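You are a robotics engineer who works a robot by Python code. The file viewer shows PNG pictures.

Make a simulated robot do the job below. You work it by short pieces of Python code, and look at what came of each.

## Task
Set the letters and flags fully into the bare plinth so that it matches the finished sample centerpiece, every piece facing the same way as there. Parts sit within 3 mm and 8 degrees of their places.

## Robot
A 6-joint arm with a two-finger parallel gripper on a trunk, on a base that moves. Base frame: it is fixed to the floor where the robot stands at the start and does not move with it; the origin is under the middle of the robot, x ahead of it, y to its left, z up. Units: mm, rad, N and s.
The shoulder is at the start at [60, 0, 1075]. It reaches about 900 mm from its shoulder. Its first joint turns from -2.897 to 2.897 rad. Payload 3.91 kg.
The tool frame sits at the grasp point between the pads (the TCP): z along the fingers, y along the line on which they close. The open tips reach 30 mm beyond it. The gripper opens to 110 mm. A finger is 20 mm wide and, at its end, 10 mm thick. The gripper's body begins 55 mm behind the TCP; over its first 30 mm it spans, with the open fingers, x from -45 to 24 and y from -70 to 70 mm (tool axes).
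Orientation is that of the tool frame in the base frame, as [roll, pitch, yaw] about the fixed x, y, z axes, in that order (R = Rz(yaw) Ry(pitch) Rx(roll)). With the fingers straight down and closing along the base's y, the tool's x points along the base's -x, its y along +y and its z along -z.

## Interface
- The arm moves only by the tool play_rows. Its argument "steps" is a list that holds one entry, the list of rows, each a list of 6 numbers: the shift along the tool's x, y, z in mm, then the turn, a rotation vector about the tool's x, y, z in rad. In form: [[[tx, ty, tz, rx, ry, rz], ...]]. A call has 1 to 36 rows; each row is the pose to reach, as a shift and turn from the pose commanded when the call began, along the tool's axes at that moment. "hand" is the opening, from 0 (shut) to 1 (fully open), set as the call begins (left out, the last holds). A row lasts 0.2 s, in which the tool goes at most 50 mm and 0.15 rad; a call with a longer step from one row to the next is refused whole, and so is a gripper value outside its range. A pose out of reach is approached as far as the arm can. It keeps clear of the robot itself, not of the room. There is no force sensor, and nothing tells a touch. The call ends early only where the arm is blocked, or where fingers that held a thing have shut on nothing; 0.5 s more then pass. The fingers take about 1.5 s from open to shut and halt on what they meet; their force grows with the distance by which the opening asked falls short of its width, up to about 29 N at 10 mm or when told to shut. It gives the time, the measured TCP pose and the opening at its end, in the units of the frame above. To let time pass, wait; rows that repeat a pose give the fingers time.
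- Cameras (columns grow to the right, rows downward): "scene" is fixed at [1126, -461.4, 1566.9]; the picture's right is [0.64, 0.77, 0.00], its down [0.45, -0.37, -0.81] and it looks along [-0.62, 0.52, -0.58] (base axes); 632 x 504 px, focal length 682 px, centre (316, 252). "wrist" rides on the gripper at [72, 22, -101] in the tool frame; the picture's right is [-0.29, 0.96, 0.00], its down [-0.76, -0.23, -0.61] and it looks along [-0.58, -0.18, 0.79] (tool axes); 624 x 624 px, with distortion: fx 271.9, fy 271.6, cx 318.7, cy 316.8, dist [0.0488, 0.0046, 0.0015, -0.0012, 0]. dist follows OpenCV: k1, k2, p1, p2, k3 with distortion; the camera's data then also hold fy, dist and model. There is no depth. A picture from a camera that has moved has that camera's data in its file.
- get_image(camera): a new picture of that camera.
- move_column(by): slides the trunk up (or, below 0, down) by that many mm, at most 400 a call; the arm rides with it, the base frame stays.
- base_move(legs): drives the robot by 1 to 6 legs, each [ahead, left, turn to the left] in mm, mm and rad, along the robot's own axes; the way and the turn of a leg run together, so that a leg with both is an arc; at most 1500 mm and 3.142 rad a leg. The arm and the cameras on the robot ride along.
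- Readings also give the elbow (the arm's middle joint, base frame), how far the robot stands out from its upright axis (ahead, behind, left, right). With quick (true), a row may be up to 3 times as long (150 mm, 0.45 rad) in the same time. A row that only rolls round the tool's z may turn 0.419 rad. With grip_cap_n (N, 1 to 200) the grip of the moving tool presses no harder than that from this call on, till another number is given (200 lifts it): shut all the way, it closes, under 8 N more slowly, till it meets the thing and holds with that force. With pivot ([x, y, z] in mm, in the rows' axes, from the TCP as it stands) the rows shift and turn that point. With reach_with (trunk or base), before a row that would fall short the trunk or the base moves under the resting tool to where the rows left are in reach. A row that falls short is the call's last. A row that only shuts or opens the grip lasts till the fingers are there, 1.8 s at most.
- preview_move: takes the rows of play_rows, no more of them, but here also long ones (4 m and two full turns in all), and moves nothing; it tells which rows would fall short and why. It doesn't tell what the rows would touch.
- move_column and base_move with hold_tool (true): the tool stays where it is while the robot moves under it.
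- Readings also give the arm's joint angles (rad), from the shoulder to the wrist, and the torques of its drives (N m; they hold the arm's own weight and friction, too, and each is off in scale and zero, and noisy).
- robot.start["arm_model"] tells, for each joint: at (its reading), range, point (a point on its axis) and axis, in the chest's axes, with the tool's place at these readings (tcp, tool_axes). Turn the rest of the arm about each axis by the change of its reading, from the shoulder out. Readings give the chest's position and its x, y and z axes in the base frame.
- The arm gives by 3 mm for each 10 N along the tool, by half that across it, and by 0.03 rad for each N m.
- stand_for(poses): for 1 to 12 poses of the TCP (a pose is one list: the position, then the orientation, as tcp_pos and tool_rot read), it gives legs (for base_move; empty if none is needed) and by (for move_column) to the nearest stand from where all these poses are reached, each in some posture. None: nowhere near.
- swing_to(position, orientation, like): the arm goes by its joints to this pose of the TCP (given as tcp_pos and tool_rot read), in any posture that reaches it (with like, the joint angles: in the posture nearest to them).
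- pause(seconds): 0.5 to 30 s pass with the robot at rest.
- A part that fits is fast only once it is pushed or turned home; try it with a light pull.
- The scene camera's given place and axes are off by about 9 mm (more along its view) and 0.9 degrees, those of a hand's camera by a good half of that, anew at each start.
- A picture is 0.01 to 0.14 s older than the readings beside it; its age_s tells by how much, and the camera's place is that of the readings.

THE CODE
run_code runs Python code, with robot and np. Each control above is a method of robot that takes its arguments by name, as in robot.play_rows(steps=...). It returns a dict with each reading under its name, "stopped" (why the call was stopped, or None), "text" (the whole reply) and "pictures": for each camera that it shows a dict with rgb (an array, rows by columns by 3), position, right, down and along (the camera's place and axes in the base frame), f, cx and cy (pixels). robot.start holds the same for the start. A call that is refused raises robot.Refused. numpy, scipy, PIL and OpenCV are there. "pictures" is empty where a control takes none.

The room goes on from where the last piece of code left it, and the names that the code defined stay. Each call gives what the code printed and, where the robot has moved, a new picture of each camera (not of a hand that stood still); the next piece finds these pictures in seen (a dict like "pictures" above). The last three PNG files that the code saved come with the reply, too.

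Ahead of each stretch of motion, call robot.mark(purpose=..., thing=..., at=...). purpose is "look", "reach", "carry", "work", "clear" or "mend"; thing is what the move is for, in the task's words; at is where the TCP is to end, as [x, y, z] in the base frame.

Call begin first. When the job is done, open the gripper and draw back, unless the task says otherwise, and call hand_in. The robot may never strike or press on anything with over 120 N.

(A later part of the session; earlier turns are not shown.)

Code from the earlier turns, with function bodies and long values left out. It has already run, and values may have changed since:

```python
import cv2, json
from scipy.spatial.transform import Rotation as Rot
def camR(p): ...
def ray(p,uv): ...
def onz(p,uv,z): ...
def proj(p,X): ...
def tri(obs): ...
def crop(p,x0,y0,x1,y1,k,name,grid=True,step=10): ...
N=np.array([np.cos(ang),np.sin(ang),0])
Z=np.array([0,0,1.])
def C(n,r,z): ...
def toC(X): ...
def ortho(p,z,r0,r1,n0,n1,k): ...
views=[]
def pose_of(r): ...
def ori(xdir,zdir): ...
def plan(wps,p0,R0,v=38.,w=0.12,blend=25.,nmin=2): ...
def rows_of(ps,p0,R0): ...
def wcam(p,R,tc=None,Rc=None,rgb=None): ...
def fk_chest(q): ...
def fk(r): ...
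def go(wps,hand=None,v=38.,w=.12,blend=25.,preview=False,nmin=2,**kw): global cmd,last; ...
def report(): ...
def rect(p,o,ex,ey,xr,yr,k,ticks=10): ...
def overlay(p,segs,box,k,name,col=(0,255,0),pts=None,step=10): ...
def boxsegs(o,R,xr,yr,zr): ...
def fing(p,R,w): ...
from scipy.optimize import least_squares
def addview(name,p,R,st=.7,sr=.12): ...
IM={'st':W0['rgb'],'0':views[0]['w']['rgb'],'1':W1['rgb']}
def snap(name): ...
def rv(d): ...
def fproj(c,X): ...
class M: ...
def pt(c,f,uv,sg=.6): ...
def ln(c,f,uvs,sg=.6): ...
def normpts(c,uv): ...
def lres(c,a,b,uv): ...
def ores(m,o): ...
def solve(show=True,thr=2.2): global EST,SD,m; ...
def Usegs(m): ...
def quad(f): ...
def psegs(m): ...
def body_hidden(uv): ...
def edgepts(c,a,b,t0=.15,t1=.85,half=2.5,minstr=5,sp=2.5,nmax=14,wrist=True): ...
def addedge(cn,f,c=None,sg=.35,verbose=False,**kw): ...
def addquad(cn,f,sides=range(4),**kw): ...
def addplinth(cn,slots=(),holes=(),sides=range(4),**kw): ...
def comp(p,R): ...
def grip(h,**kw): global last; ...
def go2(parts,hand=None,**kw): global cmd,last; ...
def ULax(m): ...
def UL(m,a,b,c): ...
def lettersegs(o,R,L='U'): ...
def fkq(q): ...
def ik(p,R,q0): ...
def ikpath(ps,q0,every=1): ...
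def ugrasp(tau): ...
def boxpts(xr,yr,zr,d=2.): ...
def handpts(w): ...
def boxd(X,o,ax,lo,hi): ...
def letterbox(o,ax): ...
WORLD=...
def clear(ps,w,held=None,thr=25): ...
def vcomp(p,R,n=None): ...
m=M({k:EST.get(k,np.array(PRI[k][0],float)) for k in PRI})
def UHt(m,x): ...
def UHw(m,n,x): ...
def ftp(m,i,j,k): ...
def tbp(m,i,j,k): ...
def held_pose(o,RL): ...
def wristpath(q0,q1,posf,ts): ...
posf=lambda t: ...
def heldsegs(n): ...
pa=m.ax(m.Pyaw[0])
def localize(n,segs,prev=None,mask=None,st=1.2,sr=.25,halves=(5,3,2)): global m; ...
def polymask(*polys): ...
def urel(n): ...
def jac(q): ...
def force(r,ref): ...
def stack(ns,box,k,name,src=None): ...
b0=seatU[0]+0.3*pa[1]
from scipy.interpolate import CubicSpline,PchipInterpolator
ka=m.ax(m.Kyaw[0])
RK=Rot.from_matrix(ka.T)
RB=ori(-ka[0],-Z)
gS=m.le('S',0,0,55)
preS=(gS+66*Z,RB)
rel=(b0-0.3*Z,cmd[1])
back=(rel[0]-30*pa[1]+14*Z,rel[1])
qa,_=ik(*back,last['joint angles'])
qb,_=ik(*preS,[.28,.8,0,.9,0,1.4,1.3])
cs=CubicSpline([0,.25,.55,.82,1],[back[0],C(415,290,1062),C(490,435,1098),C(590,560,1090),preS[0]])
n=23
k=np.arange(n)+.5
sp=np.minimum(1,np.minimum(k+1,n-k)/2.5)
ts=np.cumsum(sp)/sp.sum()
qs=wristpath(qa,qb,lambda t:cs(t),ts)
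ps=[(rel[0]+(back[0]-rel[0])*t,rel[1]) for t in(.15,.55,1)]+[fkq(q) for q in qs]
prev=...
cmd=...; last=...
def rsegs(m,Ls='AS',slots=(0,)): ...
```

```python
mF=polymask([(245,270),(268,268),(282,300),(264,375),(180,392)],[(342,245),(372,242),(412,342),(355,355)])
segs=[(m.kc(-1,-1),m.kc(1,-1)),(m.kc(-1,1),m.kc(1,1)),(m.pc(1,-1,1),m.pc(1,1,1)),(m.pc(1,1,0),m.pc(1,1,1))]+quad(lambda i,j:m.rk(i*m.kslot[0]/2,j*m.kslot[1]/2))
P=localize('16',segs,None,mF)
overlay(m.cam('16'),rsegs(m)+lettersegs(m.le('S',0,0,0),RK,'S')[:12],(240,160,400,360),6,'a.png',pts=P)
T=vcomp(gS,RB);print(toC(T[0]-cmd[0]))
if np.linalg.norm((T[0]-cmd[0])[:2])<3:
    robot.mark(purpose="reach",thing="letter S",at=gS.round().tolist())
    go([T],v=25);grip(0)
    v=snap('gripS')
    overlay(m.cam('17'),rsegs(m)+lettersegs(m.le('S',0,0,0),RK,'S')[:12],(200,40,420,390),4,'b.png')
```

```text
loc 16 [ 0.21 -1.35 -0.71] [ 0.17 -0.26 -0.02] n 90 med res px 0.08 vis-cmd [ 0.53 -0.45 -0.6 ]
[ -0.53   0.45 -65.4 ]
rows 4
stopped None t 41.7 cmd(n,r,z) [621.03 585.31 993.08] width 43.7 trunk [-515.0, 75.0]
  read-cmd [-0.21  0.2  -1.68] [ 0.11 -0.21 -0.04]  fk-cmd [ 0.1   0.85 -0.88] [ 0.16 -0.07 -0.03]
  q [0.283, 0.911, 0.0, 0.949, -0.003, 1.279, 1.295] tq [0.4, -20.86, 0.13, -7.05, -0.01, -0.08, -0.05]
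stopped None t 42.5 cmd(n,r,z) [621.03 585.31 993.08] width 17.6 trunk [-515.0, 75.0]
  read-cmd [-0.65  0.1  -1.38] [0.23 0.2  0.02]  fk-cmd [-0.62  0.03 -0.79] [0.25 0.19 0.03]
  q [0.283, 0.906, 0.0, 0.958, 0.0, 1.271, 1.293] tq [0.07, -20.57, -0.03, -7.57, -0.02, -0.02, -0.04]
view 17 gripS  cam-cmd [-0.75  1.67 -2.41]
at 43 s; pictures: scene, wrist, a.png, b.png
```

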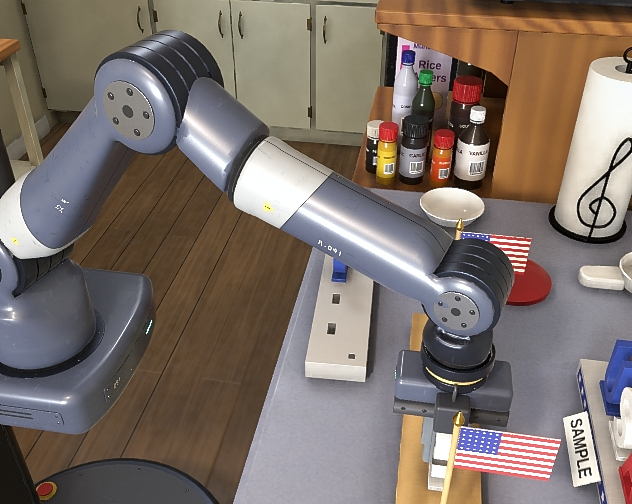

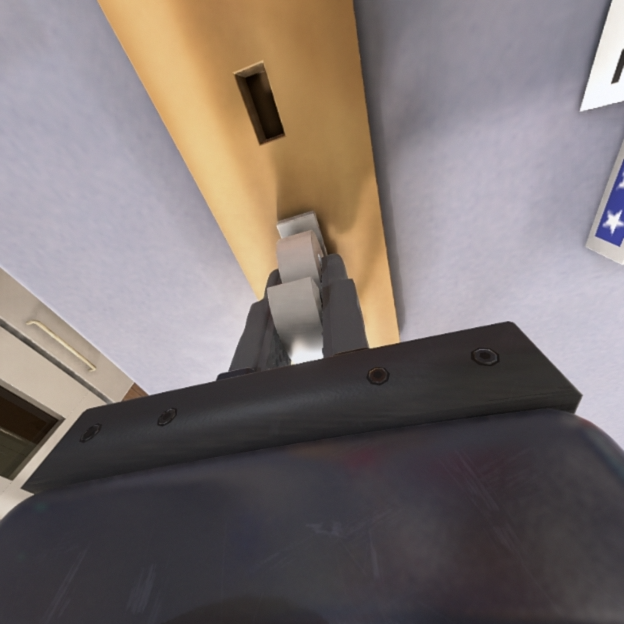

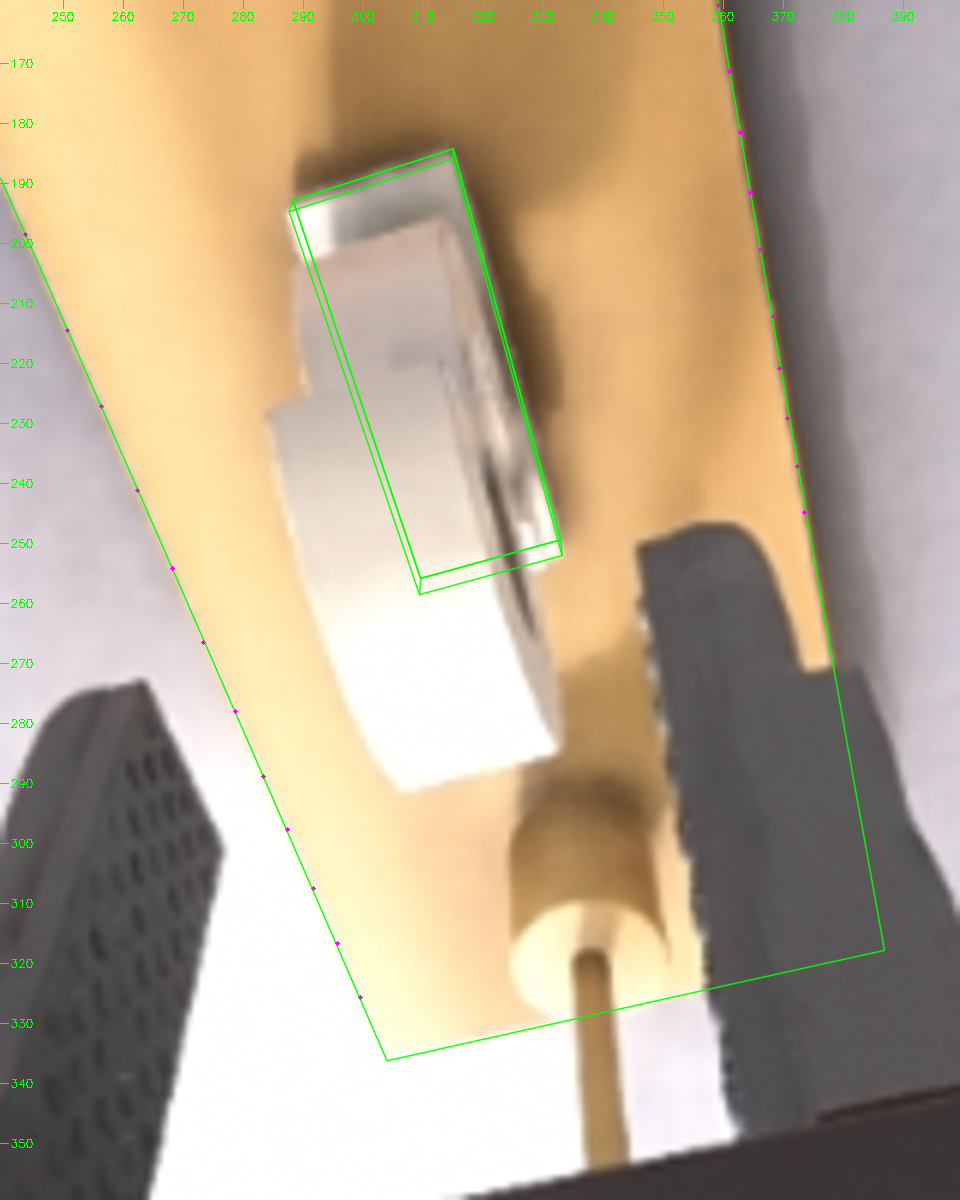

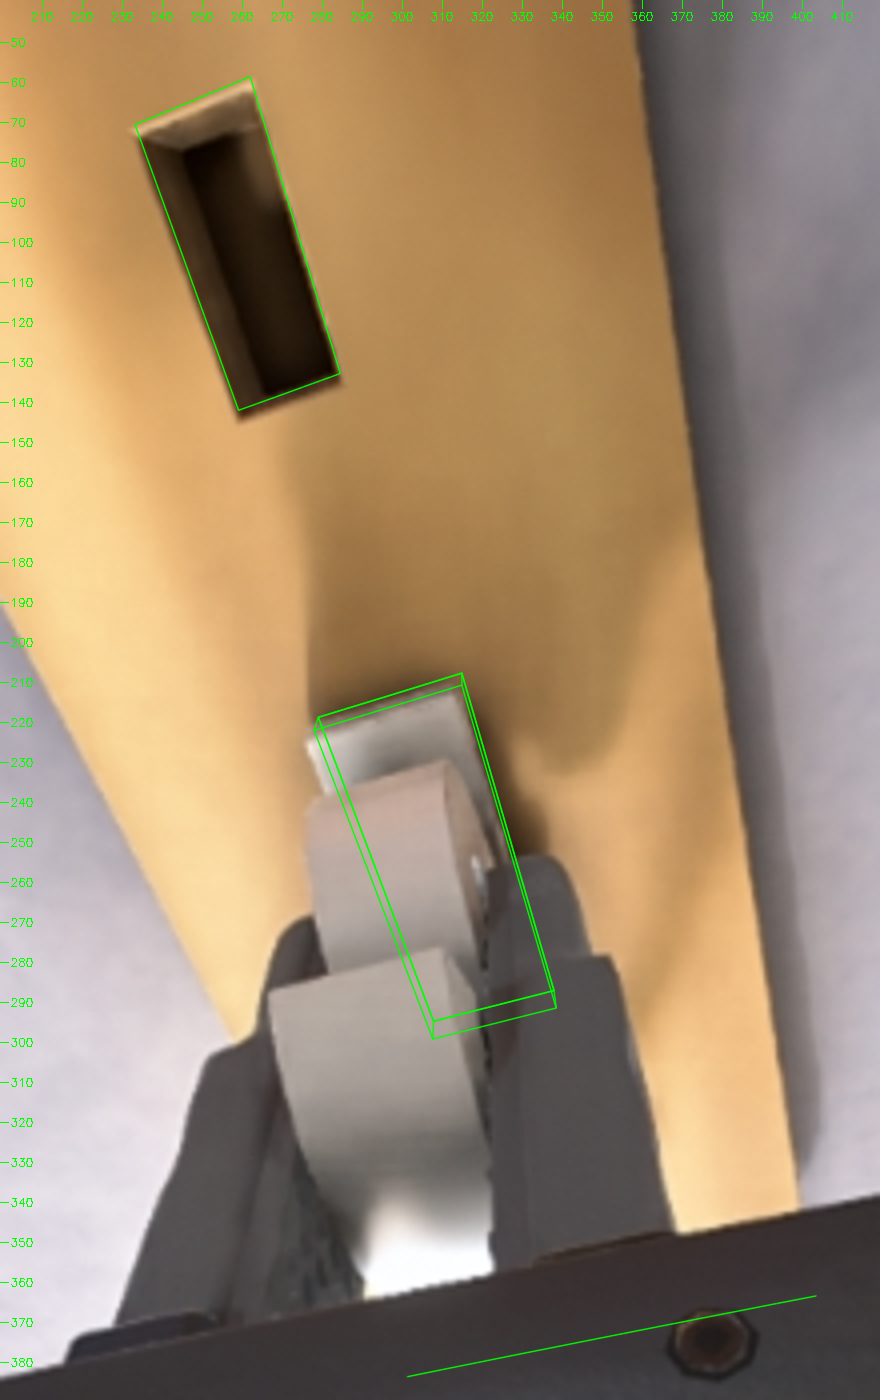

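```python
P=localize('17',segs[:2]+segs[4:],'16',polymask([(270,205),(325,200),(375,350),(210,385),(245,295)]))
pa=m.ax(m.Pyaw[0]);RP=ori(pa[0],-Z);tS=m.sl(0)+54*Z
robot.mark(purpose="carry",thing="letter S",at=tS.round().tolist())
p0,R0=cmd
go([(p0+30*Z,R0)],v=11)
v=snap('liftS')
def shift(a,b,box):
    x0,y0,x1,y1=box
    g=lambda n:cv2.magnitude(*[cv2.Sobel(cv2.cvtColor(IM[n],cv2.COLOR_RGB2GRAY).astype(np.float32),cv2.CV_32F,i,1-i) for i in(0,1)])
    r=cv2.matchTemplate(g(b)[y0-8:y1+8,x0-8:x1+8],g(a)[y0:y1,x0:x1],cv2.TM_CCOEFF_NORMED);_,mx,_,l=cv2.minMaxLoc(r);return np.array(l)-8,mx
sh,mx=shift('17','18',(276,208,316,292));print(sh,mx)
del WORLD['S']
heldL=np.vstack([boxpts((-26.5,26.5),(-11,11),(-24,54),4),boxpts((-11,11),(-5,5),(54,70),4)])
hovS=(tS+20*pa[1]+8*pa[0]+40*Z,RP)
wps=[(C(565,560,1045),rv([0,0,30])*R0),(C(510,440,1045),rv([0,0,110])*R0),hovS]
ps=plan(wps,*cmd,w=.143,blend=60);print(len(ps));clear(ps,18,heldL,40);ikpath(ps,last['joint angles'],6)
if np.abs(sh).max()<=1 and last['width']>17:
    go(wps,w=.143,blend=60);v=snap('hoverS')
    overlay(m.cam('19'),psegs(m),(180,0,480,400),3,'a.png',step=20);crop(m.sc('19'),310,200,400,320,10,'b.png')
stack([str(i) for i in range(17,len(views))],(255,190,345,370),5,'c.png')
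```

```text
loc 17 [ 0.73 -0.94 -0.25] [-0.04 -0.45  0.05] n 77 med res px 0.12 vis-cmd [ 0.11 -0.91 -1.04]
rows 5
stopped None t 44.1 cmd(n,r,z) [ 621.03  585.31 1023.08] width 17.7 trunk [-515.0, 75.0]
  read-cmd [ 0.6   1.41 -0.08] [0.11 0.2  0.02]  fk-cmd [ 0.22  0.28 -0.02] [0.24 0.25 0.03]
  q [0.283, 0.876, 0.0, 0.916, 0.0, 1.342, 1.293] tq [-0.03, -19.97, 0.04, -7.69, 0.09, 0.0, -0.07]
view 18 liftS  cam-cmd [-0.6   2.58 -0.51]
[0 0] 0.758796215057373
25
{('body', 'f1'): (28.3, 0), ('held', 'rack'): (17.1, 0), ('held', 'plinth'): (24.2, 24), ('held', 'U'): (20.7, 24), ('fing', 'U'): (37.2, 24)}
0 [ 617.  584. 1025.] [ 0.28  0.86  0.    0.93 -0.01  1.34  1.26] dq 0.03 
6 [ 553.  533. 1045.] [ 0.22  0.64  0.    1.25 -0.    1.24  0.52] dq 0.12 
12 [ 520.  462. 1045.] [ 0.09  0.53  0.    1.42  0.    1.18 -0.18] dq 0.11 
18 [ 499.  383. 1039.] [-0.09  0.49  0.    1.5   0.    1.14 -0.84] dq 0.11 
24 [ 487.  316. 1032.] [-0.25  0.5   0.    1.51 -0.    1.13 -1.37] dq 0.03 
rows 25
stopped None t 50.0 cmd(n,r,z) [ 486.52  315.84 1031.98] width 17.7 trunk [-515.0, 75.0]
  read-cmd [ 1.57 -0.25 -0.48] [ 0.17 -0.1  -0.27]  fk-cmd [1.15 0.35 0.06] [ 0.28 -0.03 -0.27]
  q [-0.243, 0.504, 0.0, 1.51, 0.005, 1.127, -1.372] tq [0.5, -14.09, -0.26, -6.48, -0.01, 0.11, -0.08]
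view 19 hoverS  cam-cmd [ 1.25 -0.21 -0.28]
at 50 s; pictures: scene, wrist, a.png, b.png, c.png
```

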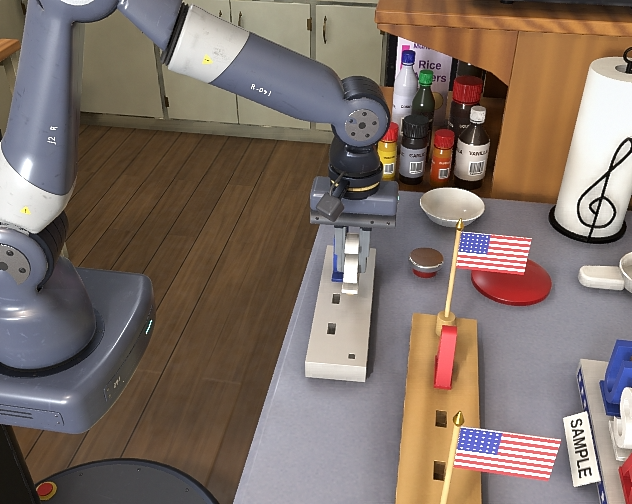

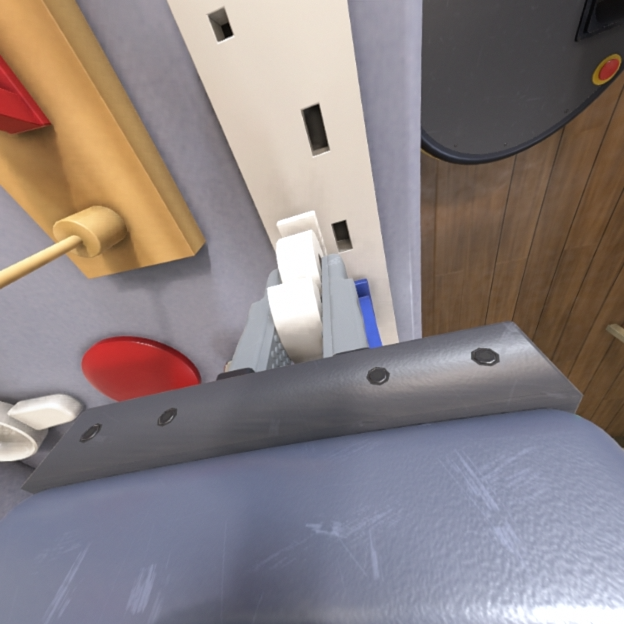

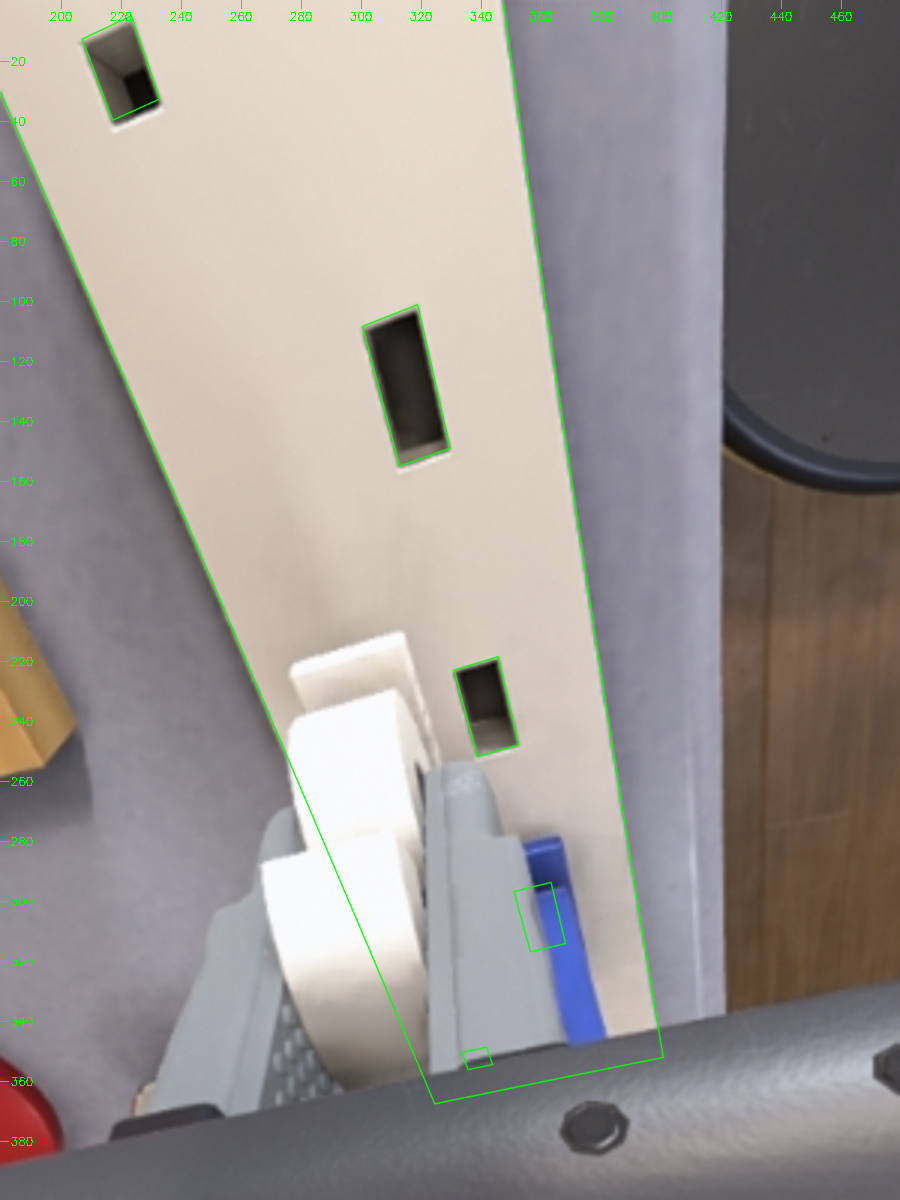

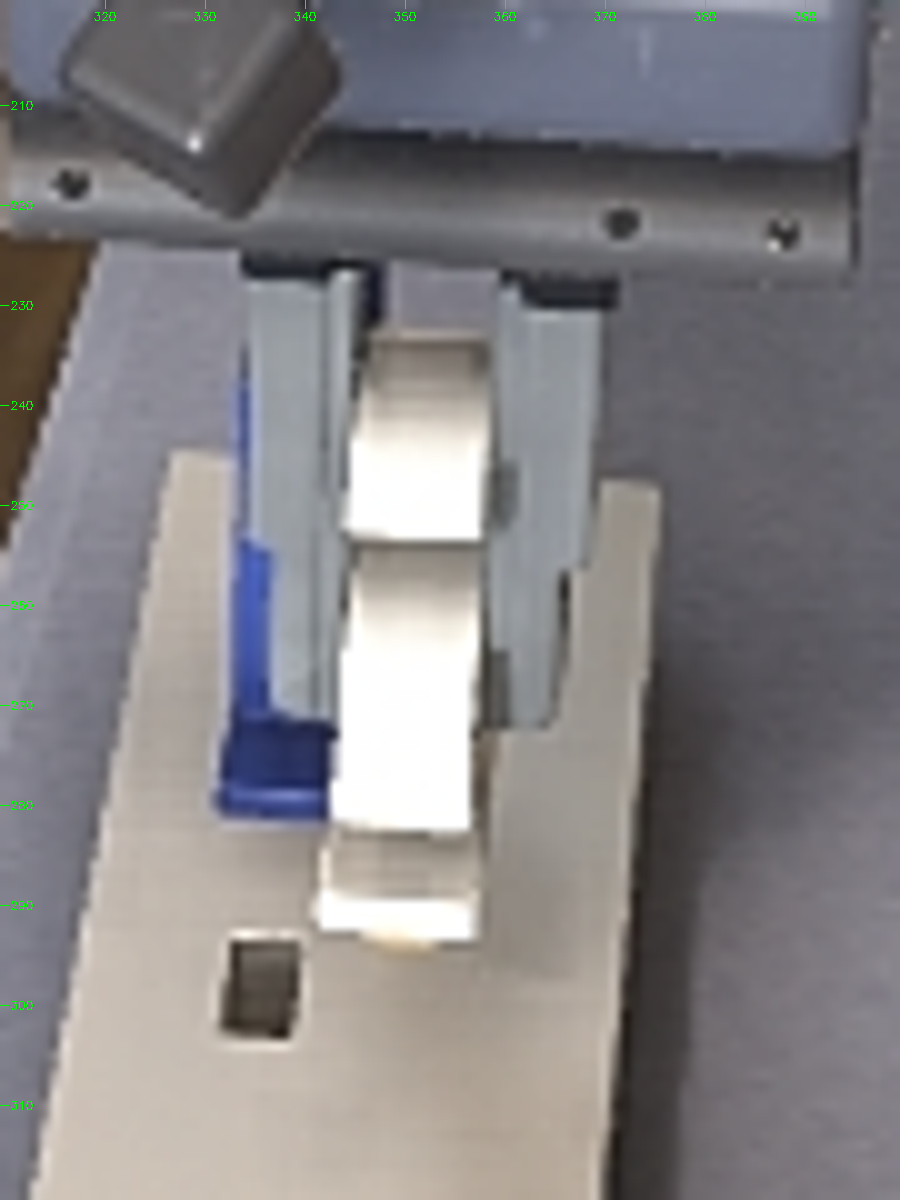

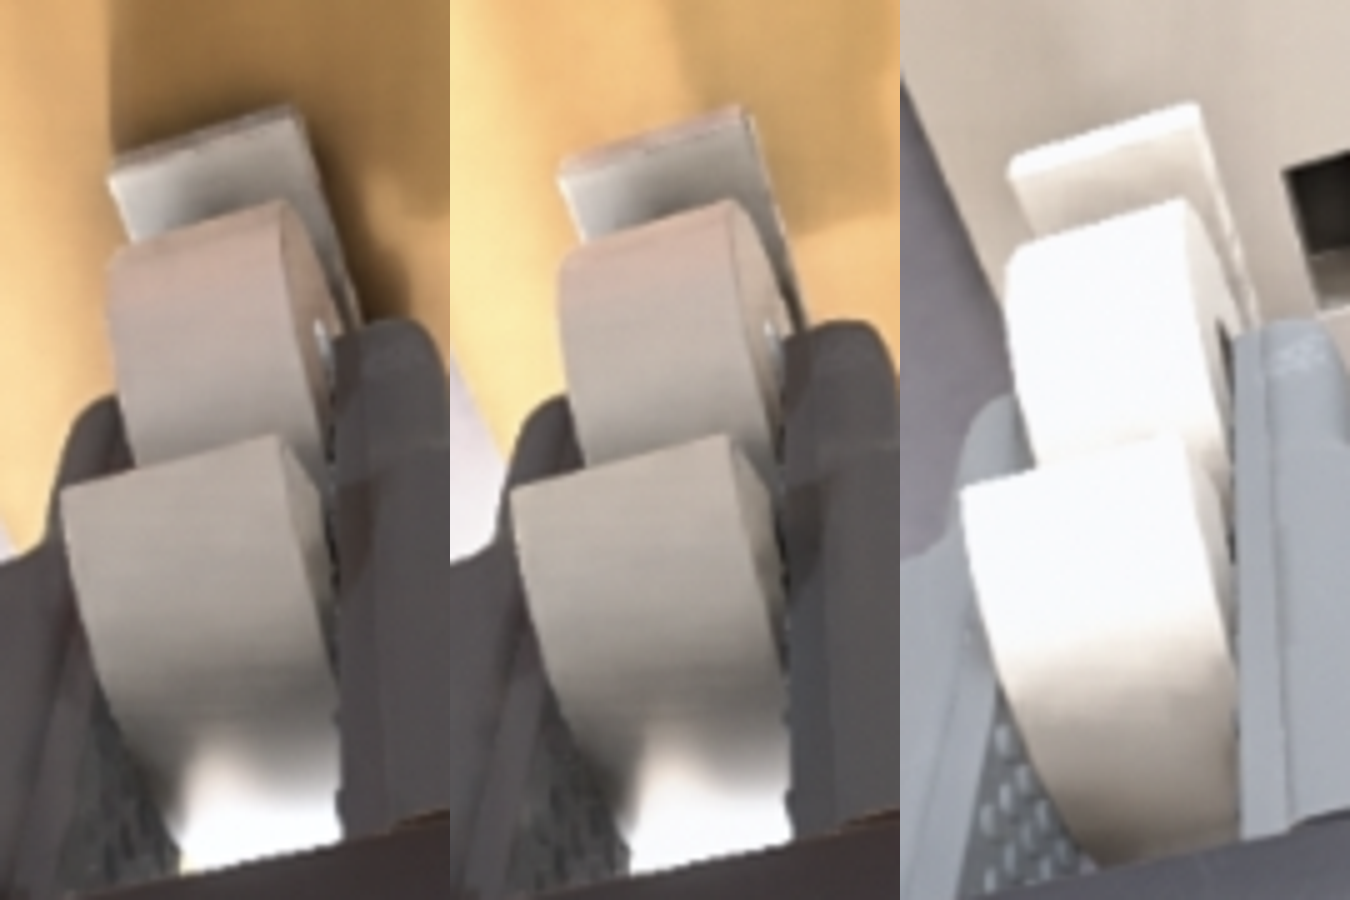

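```python
mS=polymask([(268,214),(320,203),(330,248),(348,248),(353,274),(372,274),(388,348),(210,385),(245,295)])
localize('19',psegs(m),None,mS)
c=m.cam('19');c['mask']=mS;addplinth('19',(0,1),(1,),(0,2),c=c)
addedge('19',lambda m:(m.kc(-1,-1),m.kc(-1,1)),t0=.05,t1=.9);addedge('19',lambda m:(m.kc(-1,-1,1),m.kc(1,-1,1)),t0=.02,t1=.4)
for n in('16','17'):
    c=m.cam(n);c['mask']=mF|mS
    addquad(n,lambda m,i,j:m.rk(i*m.kslot[0]/2,j*m.kslot[1]/2),t0=.3,t1=.7,half=2,c=c);addquad(n,lambda m,i,j:m.kc(i,j),(0,2),t0=.2,t1=.8,c=c)
solve(['wt','wr','P','Pyaw','K','Kyaw','slot','hole'])
pa=m.ax(m.Pyaw[0]);RPl=Rot.from_matrix(pa.T)
RLt=Rot.from_matrix(np.diag([1.,-1,-1]))
def inhand(ngrip,ims,x0=0.,sides=(-1,1)):
    p,R=m.tool(ngrip);up=R.inv().apply(Z);Rt=Rot.from_rotvec([0,-np.arcsin(up[0]),0])*RLt
    z0=p[2]-m.K[2];f=m.foot;x=np.array([x0,0.])
    ed=[([f[0]/2,-f[1]/2,0],[f[0]/2,f[1]/2,0])]
    if -1 in sides: ed.append(([f[0]/2,-f[1]/2,0],[2,-f[1]/2,0]))
    if 1 in sides: ed.append(([f[0]/2,f[1]/2,f[2]],[f[0]/2-7,f[1]/2,f[2]]))
    W=lambda x,q:np.array([x[0],x[1],z0])+Rt.apply(q)
    for half in(2.5,1.5):
        E=[(a,b,edgepts(dict(m.cam('T'),rgb=IM[n]),W(x,a),W(x,b),half=half)) for n in ims for a,b in ed];E=[e for e in E if len(e[2])]
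        x=least_squares(lambda x:np.concatenate([lres(m.cam('T'),W(x,a),W(x,b),e) for a,b,e in E]),x,loss='soft_l1',f_scale=.5).x
    o=W(x,[0,0,0]);print('in hand',o,'tilt',np.degrees(up[0]).round(2),[lres(m.cam('T'),W(x,a),W(x,b),e).mean().round(2) for a,b,e in E])
    return o,Rt,[q for e in E for q in e[2]]
oL,RL,P=inhand('17',['17','18','19'],-.5)
overlay(dict(m.cam('T'),rgb=IM['19']),lettersegs(oL,RL,'S')[:12],(260,195,345,275),10,'a.png',pts=P)
def place(o,RW): R=RW*RL.inv();return o-R.apply(oL),R
def lrel(n,o):
    p,R=m.tool(n);print('tab tip rel slot',pa@(p+R.apply(oL+RL.apply([0,0,-16]))-o),np.degrees((RPl.inv()*R*RL).as_rotvec()))
def hs(n): p,R=m.tool(n);return lettersegs(p+R.apply(oL),R*RL,'S')
lrel('19',m.sl(0))
overlay(m.sc('19'),hs('19')[:12]+psegs(m),(320,265,375,315),14,'b.png')
```

```text
loc 19 [-0.22  0.53  0.1 ] [-0.03 -0.02  0.04] n 87 med res px 0.11 vis-cmd [0.93 0.88 0.16]
cost 118.5 n 1241
wt [-3.29  3.29  0.03] +- [0.26 0.25 0.51]
wr [-0.14  0.1  -0.5 ] +- [0.08 0.08 0.1 ]
P [478.06 308.3  938.01] +- [0.47 0.57 0.62]
Pyaw [2.78] +- [0.11]
slot [ 65.68 -11.87  22.69  10.68] +- [0.19 0.08 0.11 0.08]
hole [116.42  19.92   8.59] +- [0.29 0.1  0.07]
K [621.99 510.25 937.5 ] +- [0.48 0.41 0.66]
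Kyaw [-0.26] +- [0.12]
  big 11 p S [382.3 301.8] [-3.1  -1.25]
  big 184 p 5 [309. 203.] [0.32 1.44]
in hand [-0.05 -0.29 54.63] tilt -0.11 [np.float64(-0.04), np.float64(-0.43), np.float64(1.14), np.float64(-0.15), np.float64(0.48), np.float64(1.23), np.float64(0.19), np.float64(-0.51), np.float64(0.31)]
tab tip rel slot [ 8.58 21.23 23.47] [-0.2   0.16 -0.23]
at 50 s; pictures: a.png, b.png
```

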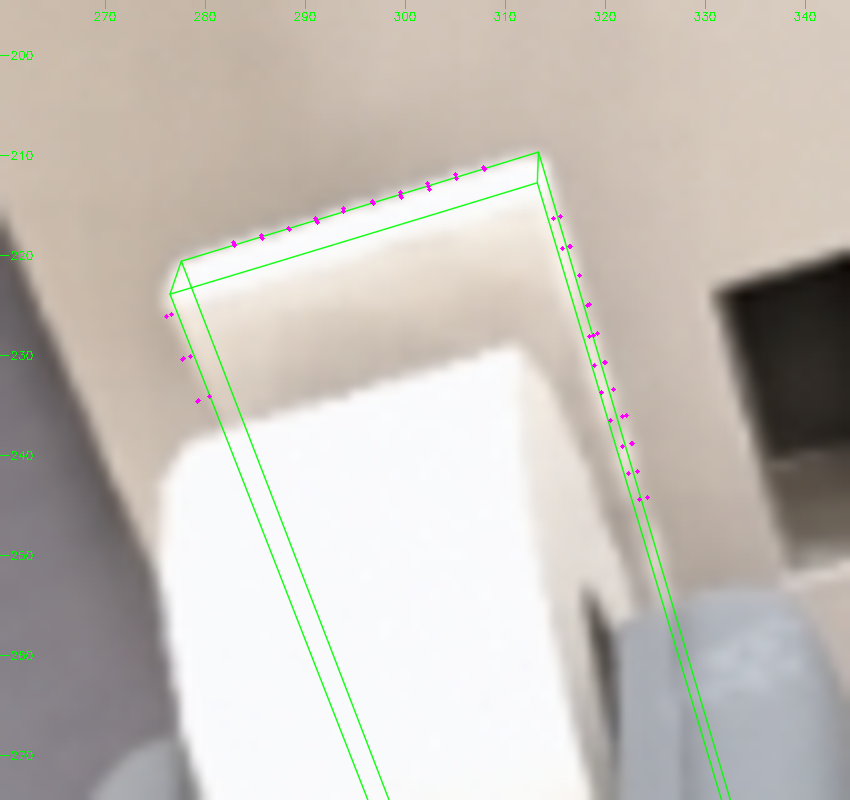

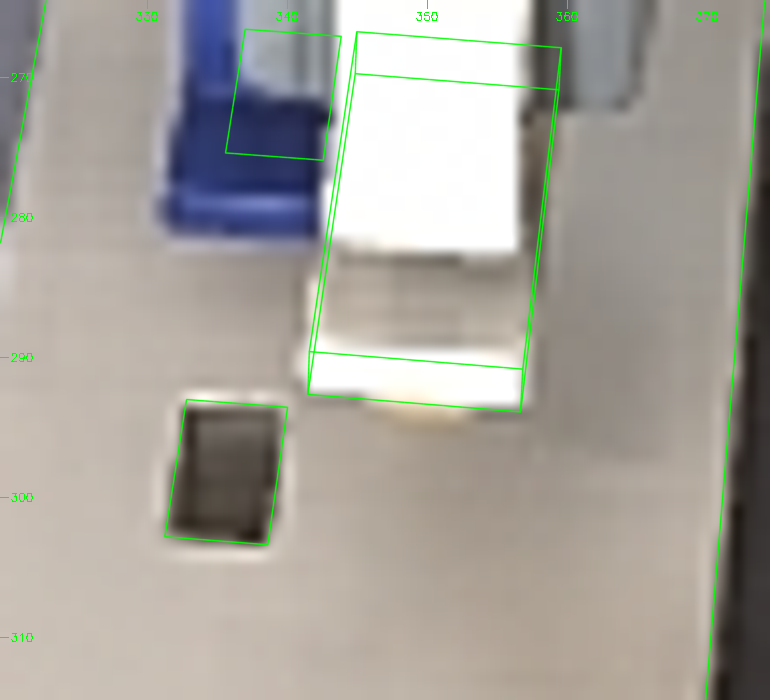

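```python
def insert_letter(k,thing,mask,segs):
    n0=str(len(views)-1)
    T=vcomp(*place(m.sl(k)+19.5*Z,RPl))
    robot.mark(purpose="carry",thing=thing,at=place(m.sl(k),RPl)[0].round().tolist())
    go([(T[0]+9*Z,T[1]),T],v=12,blend=8)
    snap('mouth');n=str(len(views)-1)
    localize(n,segs,n0,mask,st=.8,sr=.12);lrel(n,m.sl(k))
    T=vcomp(*place(m.sl(k)-2*Z,RPl));d=toC(T[0]-cmd[0]);print('step',d)
    if np.linalg.norm(d[:2])<2.5 and last['width']>17:
        robot.mark(purpose="work",thing=thing,at=T[0].round().tolist())
        go([(T[0]+18.7*Z,T[1]),T],v=4.5,blend=1.5)
        snap('in');n2=str(len(views)-1);print('force',force(last,views[int(n)]['r']))
        localize(n2,segs,n,mask,st=.8,sr=.12);lrel(n2,m.sl(k));n=n2
    overlay(m.cam(n),lettersegs(m.sl(k),RPl,'S')[:12]+psegs(m),(200,40,420,390),4,'a.png')
    u=fproj(m.cam('S'),m.sl(k))[0].astype(int)
    overlay(m.sc(n),lettersegs(m.sl(k),RPl,'S')[:12],(u[0]-30,u[1]-45,u[0]+35,u[1]+30),12,'b.png')
mS2=polymask([(268,214),(320,203),(330,248),(348,248),(353,274),(360,274),(375,348),(210,385),(245,295)])
insert_letter(0,"letter S",mS2,psegs(m)+[(m.kc(-1,-1),m.kc(-1,1))])
```

```text
rows 5
stopped None t 51.2 cmd(n,r,z) [ 464.65  308.12 1012.01] width 17.7 trunk [-515.0, 75.0]
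  read-cmd [0.03 1.56 0.09] [-0.2  -0.34 -0.04]  fk-cmd [ 0.33  0.82 -0.17] [-0.21 -0.24 -0.  ]
  q [-0.278, 0.489, 0.0, 1.604, -0.007, 1.051, -1.34] tq [0.03, -13.14, 0.05, -6.47, -0.04, -0.04, -0.08]
view 20 mouth  cam-cmd [ 0.24 -0.45  0.47]
loc 20 [0.22 0.76 1.24] [-0.08 -0.13  0.04] n 97 med res px 0.03 vis-cmd [0.55 1.57 1.07]
tab tip rel slot [ 1.27 -0.97  4.45] [-0.18 -0.53  0.28]
step [  0.72  -0.65 -22.45]
rows 8
stopped None t 52.9 cmd(n,r,z) [465.37 307.47 989.57] width 17.7 trunk [-515.0, 75.0]
  read-cmd [1.3  0.62 1.13] [-0.1  -0.29 -0.16]  fk-cmd [0.85 0.67 1.85] [-0.11 -0.28 -0.2 ]
  q [-0.274, 0.524, 0.0, 1.625, 0.005, 0.99, -1.342] tq [0.42, -10.71, -0.02, -5.68, -0.13, -0.44, -0.06]
view 21 in  cam-cmd [0.72 0.21 1.86]
force [-2.09 -0.14  6.11]
loc 21 [0.01 0.81 1.36] [-0.11 -0.12  0.03] n 93 med res px 0.11 vis-cmd [0.86 1.48 3.22]
tab tip rel slot [ -0.17   0.27 -15.85] [-0.03  0.07 -0.2 ]
at 53 s; pictures: scene, wrist, a.png, b.png
```

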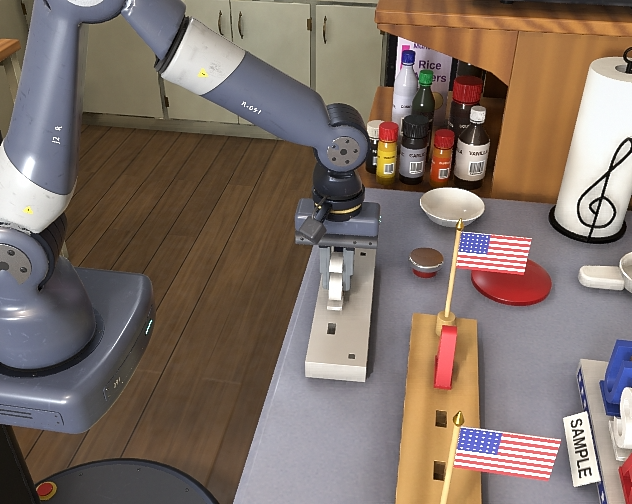

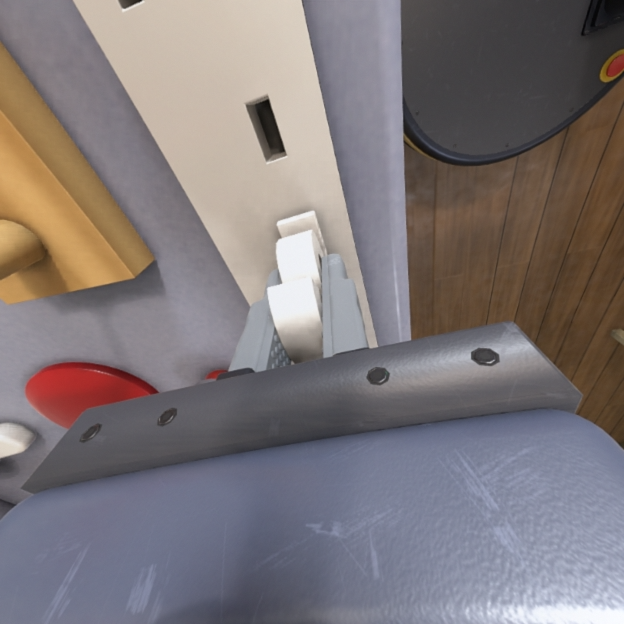

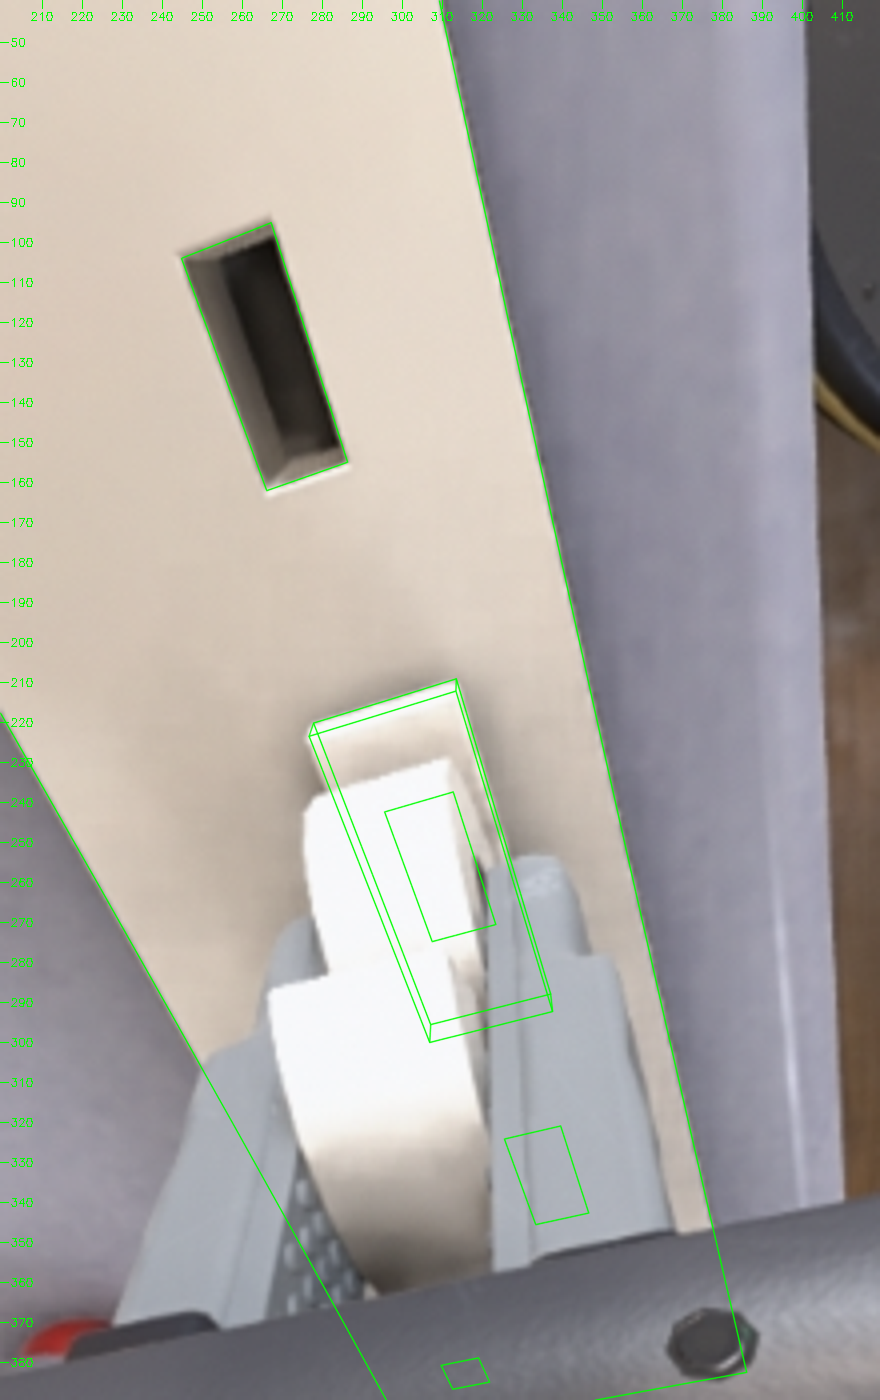

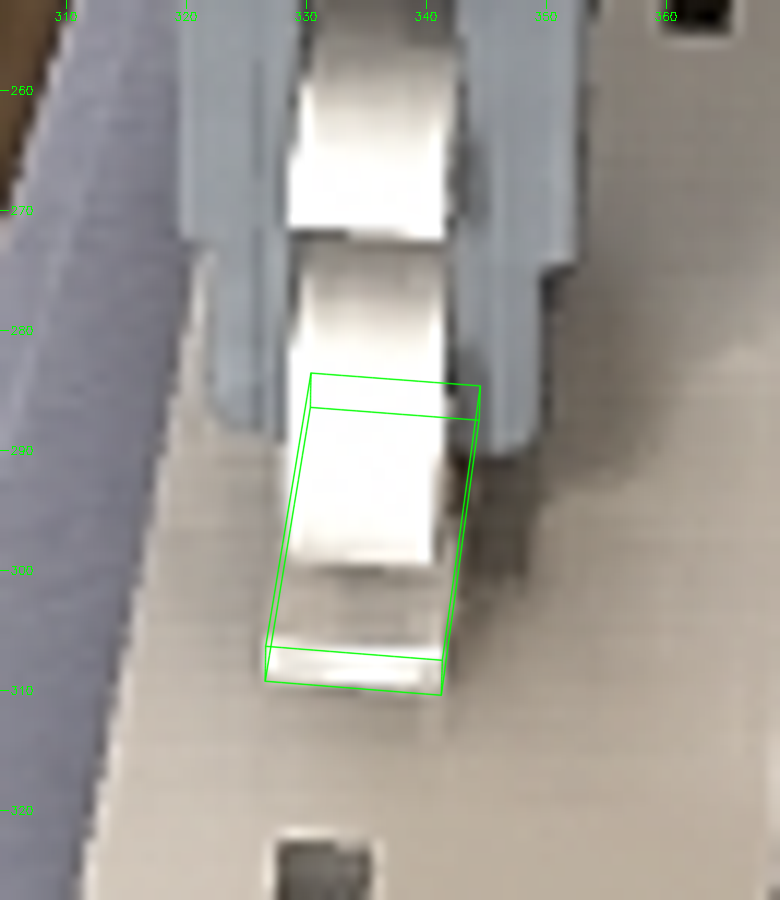

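```python
WORLD['S']=letterbox(m.sl(0),pa)
ka=m.ax(m.Kyaw[0]);RK=Rot.from_matrix(ka.T);RA=ori(ka[0],-Z)
gA=m.le('A',0,0,54);preA=(gA+64*Z,RA)
p0,R0=cmd
wps=[(p0+88*Z,R0),(C(510,425,1078),RA),(preA[0]+14*Z-25*N,RA),preA]
ps=plan(wps,*cmd,v=34,blend=28);clear(ps,44,None,40)
robot.mark(purpose="clear",thing="letter S",at=wps[0][0].round().tolist())
grip(0.4)
robot.mark(purpose="reach",thing="letter A",at=gA.round().tolist())
go(wps,v=34,blend=28)
v=snap('preA')
def ksegs(ns): return [(m.kc(-1,-1),m.kc(1,-1)),(m.kc(-1,1),m.kc(1,1))]+sum([quad(lambda i,j:m.rk(n*m.Kp[0]+i*m.kslot[0]/2,j*m.kslot[1]/2)) for n in ns],[])
segA=ksegs([0])+quad(m.pc)[:3]+quad(lambda i,j:m.sl(1,i,j))+quad(lambda i,j:m.ho(1,i,j))
P=localize('22',segA,None,mF)
overlay(m.cam('22'),segA+lettersegs(m.le('A',0,0,0),RK,'S')[:12],(180,40,624,400),3,'a.png',pts=P,step=20)
```

```text
{('fing', 'plinth'): (29.8, 0), ('fing', 'U'): (29.5, 0), ('fing', 'S'): (10.1, 0), ('body', 'U'): (37.1, 0), ('body', 'S'): (36.6, 0), ('fing', 'A'): (14.8, 11), ('body', 'f0'): (28.2, 9)}
stopped None t 53.7 cmd(n,r,z) [465.37 307.47 989.57] width 43.7 trunk [-515.0, 75.0]
  read-cmd [ 0.1   0.65 -0.77] [-0.14  0.23 -0.16]  fk-cmd [ 0.82  1.04 -0.93] [-0.07  0.18 -0.25]
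  q [-0.274, 0.525, 0.0, 1.634, 0.003, 0.972, -1.34] tq [-0.09, -13.73, -0.06, -5.75, -0.08, -0.04, -0.02]
rows 12
stopped None t 56.5 cmd(n,r,z) [ 622.89  435.02 1055.5 ] width 43.7 trunk [-515.0, 75.0]
  read-cmd [ 1.37  1.4  -2.9 ] [ 0.11 -0.03 -0.36]  fk-cmd [ 1.39  1.78 -1.77] [ 0.18  0.04 -0.33]
  q [0.026, 0.796, 0.0, 0.963, 0.003, 1.382, -1.585] tq [0.22, -19.83, -0.17, -6.97, 0.0, -0.07, -0.08]
view 22 preA  cam-cmd [ 0.76  2.03 -2.7 ]
loc 22 [-0.   -0.09  0.26] [ 0.06 -0.04  0.12] n 142 med res px 0.11 vis-cmd [ 1.38  1.68 -1.52]
at 57 s; pictures: scene, wrist, a.png
```

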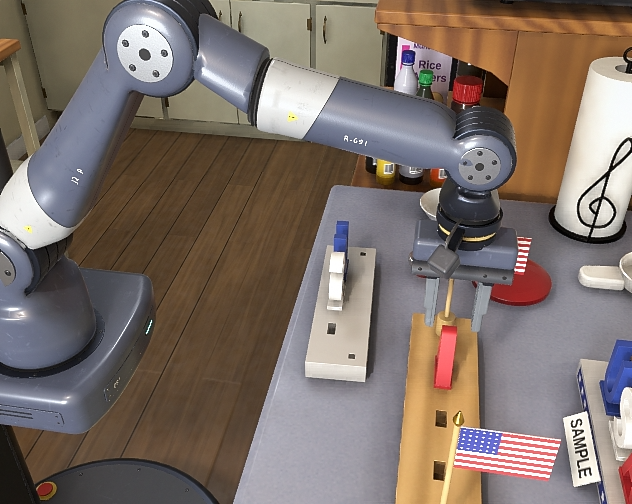

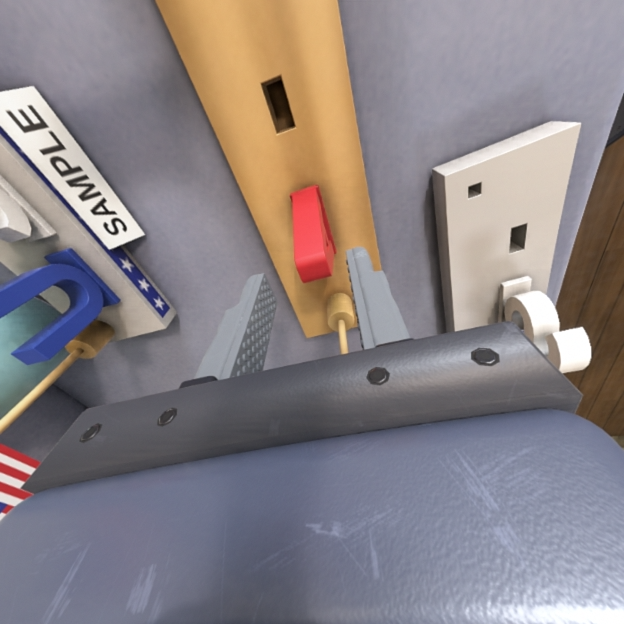

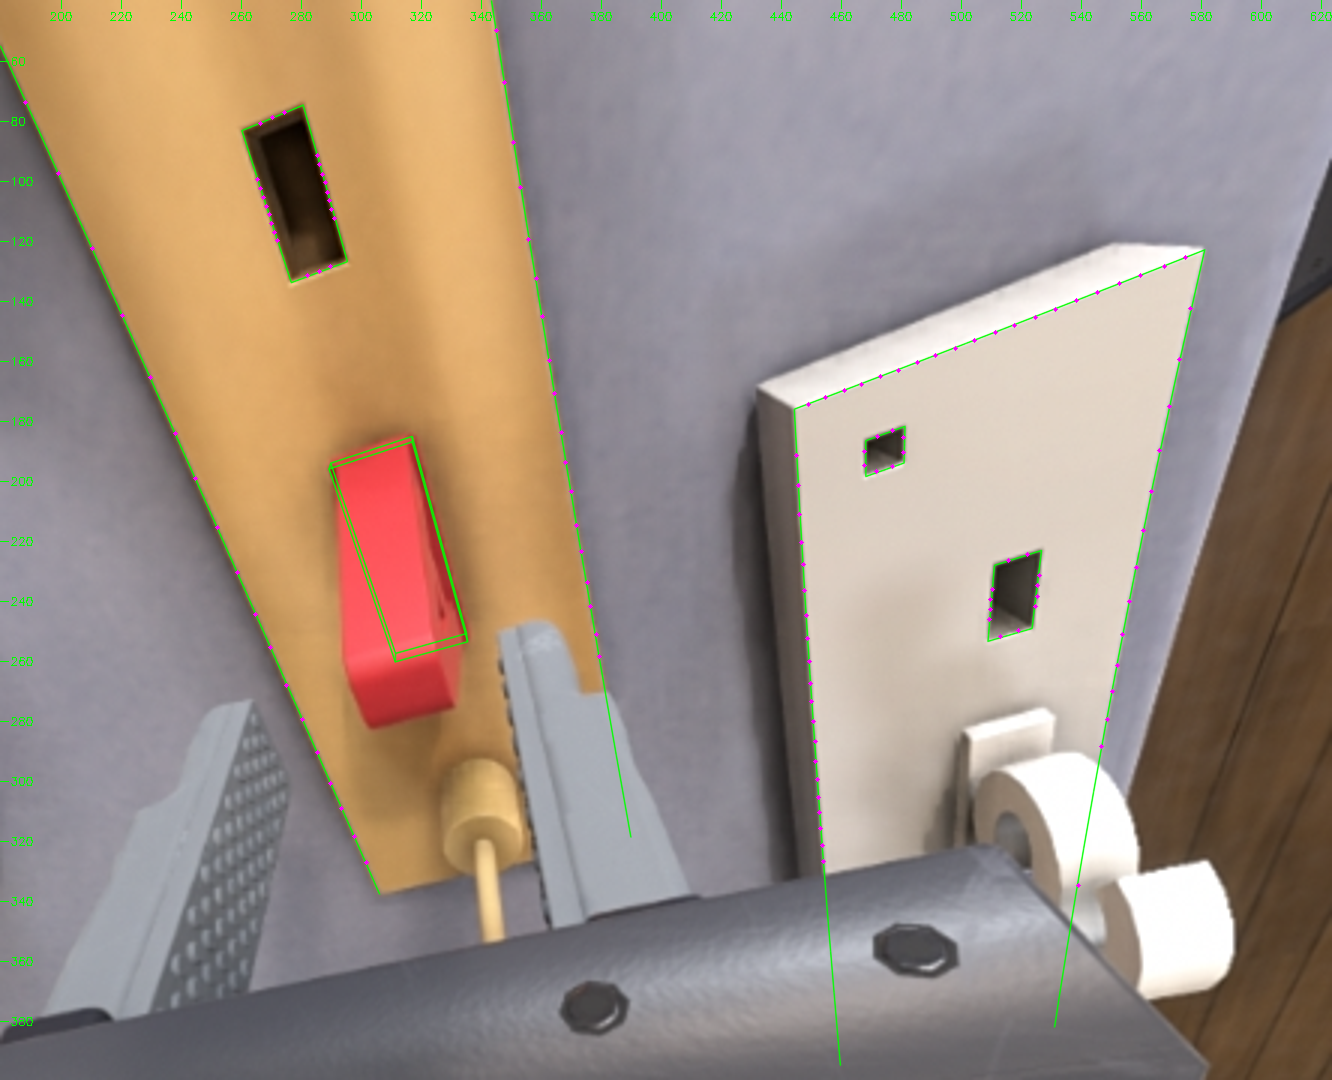

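```python
T=vcomp(gA,RA);T=(gA+0.7*(T[0]-gA),T[1])
robot.mark(purpose="reach",thing="letter A",at=gA.round().tolist())
go([T],v=25);grip(0)
v=snap('gripA')
mA=polymask([(268,205),(325,200),(330,248),(348,248),(353,274),(360,274),(375,348),(210,385),(245,295)])
localize('23',segA,'22',mA,st=.8,sr=.12)
tA=m.sl(1)+54*Z
robot.mark(purpose="carry",thing="letter A",at=tA.round().tolist())
del WORLD['A']
p0,R0=cmd;hovA=(tA+20*pa[1]+8*pa[0]+38*Z,RP)
wps=[(p0+42*Z-25*N,R0),(C(540,415,1038),RP),hovA]
clear(plan(wps,p0+30*Z,R0,v=26),18,heldL,40)
if 17<last['width']<19:
    go2([([(p0+30*Z,R0)],dict(v=11)),(wps,dict(v=26))])
    v=snap('hoverA');print(shift('23','24',(276,208,316,292)))
    localize('24',psegs(m),None,mS)
    oL,RL,P=inhand('23',['23','24'],0)
    lrel('24',m.sl(1))
    overlay(dict(m.cam('T'),rgb=IM['24']),lettersegs(oL,RL,'S')[:12],(260,195,345,275),10,'a.png',pts=P)
    overlay(m.sc('24'),hs('24')[:12]+psegs(m),(315,285,375,345),14,'b.png')
```

```text
rows 4
stopped None t 57.8 cmd(n,r,z) [621.92 433.84 992.56] width 43.7 trunk [-515.0, 75.0]
  read-cmd [ 0.72  1.08 -1.66] [-0.22 -0.03  0.05]  fk-cmd [ 0.41  0.92 -0.86] [-0.12 -0.08  0.02]
  q [0.019, 0.855, 0.0, 1.054, -0.007, 1.234, -1.585] tq [0.1, -19.72, 0.0, -7.01, -0.08, -0.04, -0.07]
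stopped None t 58.5 cmd(n,r,z) [621.92 433.84 992.56] width 17.8 trunk [-515.0, 75.0]
  read-cmd [ 0.55  1.6  -1.56] [-0.22 -0.09 -0.06]  fk-cmd [ 0.69  0.92 -0.25] [-0.12 -0.08  0.02]
  q [0.019, 0.855, 0.0, 1.052, -0.007, 1.236, -1.585] tq [-0.03, -19.31, -0.22, -7.28, -0.05, 0.0, -0.04]
view 23 gripA  cam-cmd [ 0.76  1.13 -0.37]
loc 23 [-0.26  0.64  0.16] [0.08 0.05 0.03] n 150 med res px 0.12 vis-cmd [ 0.43  1.56 -0.09]
{('body', 'f0'): (25.8, 4), ('held', 'rack'): (17.9, 0), ('held', 'plinth'): (22.2, 7), ('held', 'S'): (20.7, 7), ('fing', 'S'): (37.2, 7)}
rows 13
stopped None t 61.4 cmd(n,r,z) [ 489.76  381.49 1030.01] width 17.7 trunk [-515.0, 75.0]
  read-cmd [ 0.81  1.65 -0.71] [-0.16  0.16 -0.21]  fk-cmd [ 0.59  0.71 -0.12] [-0.12  0.22 -0.18]
  q [-0.096, 0.485, 0.0, 1.546, -0.003, 1.107, -1.517] tq [0.25, -13.74, -0.11, -6.71, 0.04, 0.12, -0.11]
view 24 hoverA  cam-cmd [ 0.05  0.53 -0.61]
(array([0, 0]), 0.7283530235290527)
loc 24 [ 0.37 -0.68  0.15] [ 0.01  0.04 -0.  ] n 77 med res px 0.06 vis-cmd [0.96 0.03 0.04]
in hand [-0.06 -0.26 54.97] tilt 0.28 [np.float64(0.06), np.float64(0.04), np.float64(0.18), np.float64(-0.06), np.float64(-0.13), np.float64(0.86)]
tab tip rel slot [ 8.08 21.53 21.06] [ 0.26  0.17 -0.17]
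at 61 s; pictures: scene, wrist, a.png, b.png
```

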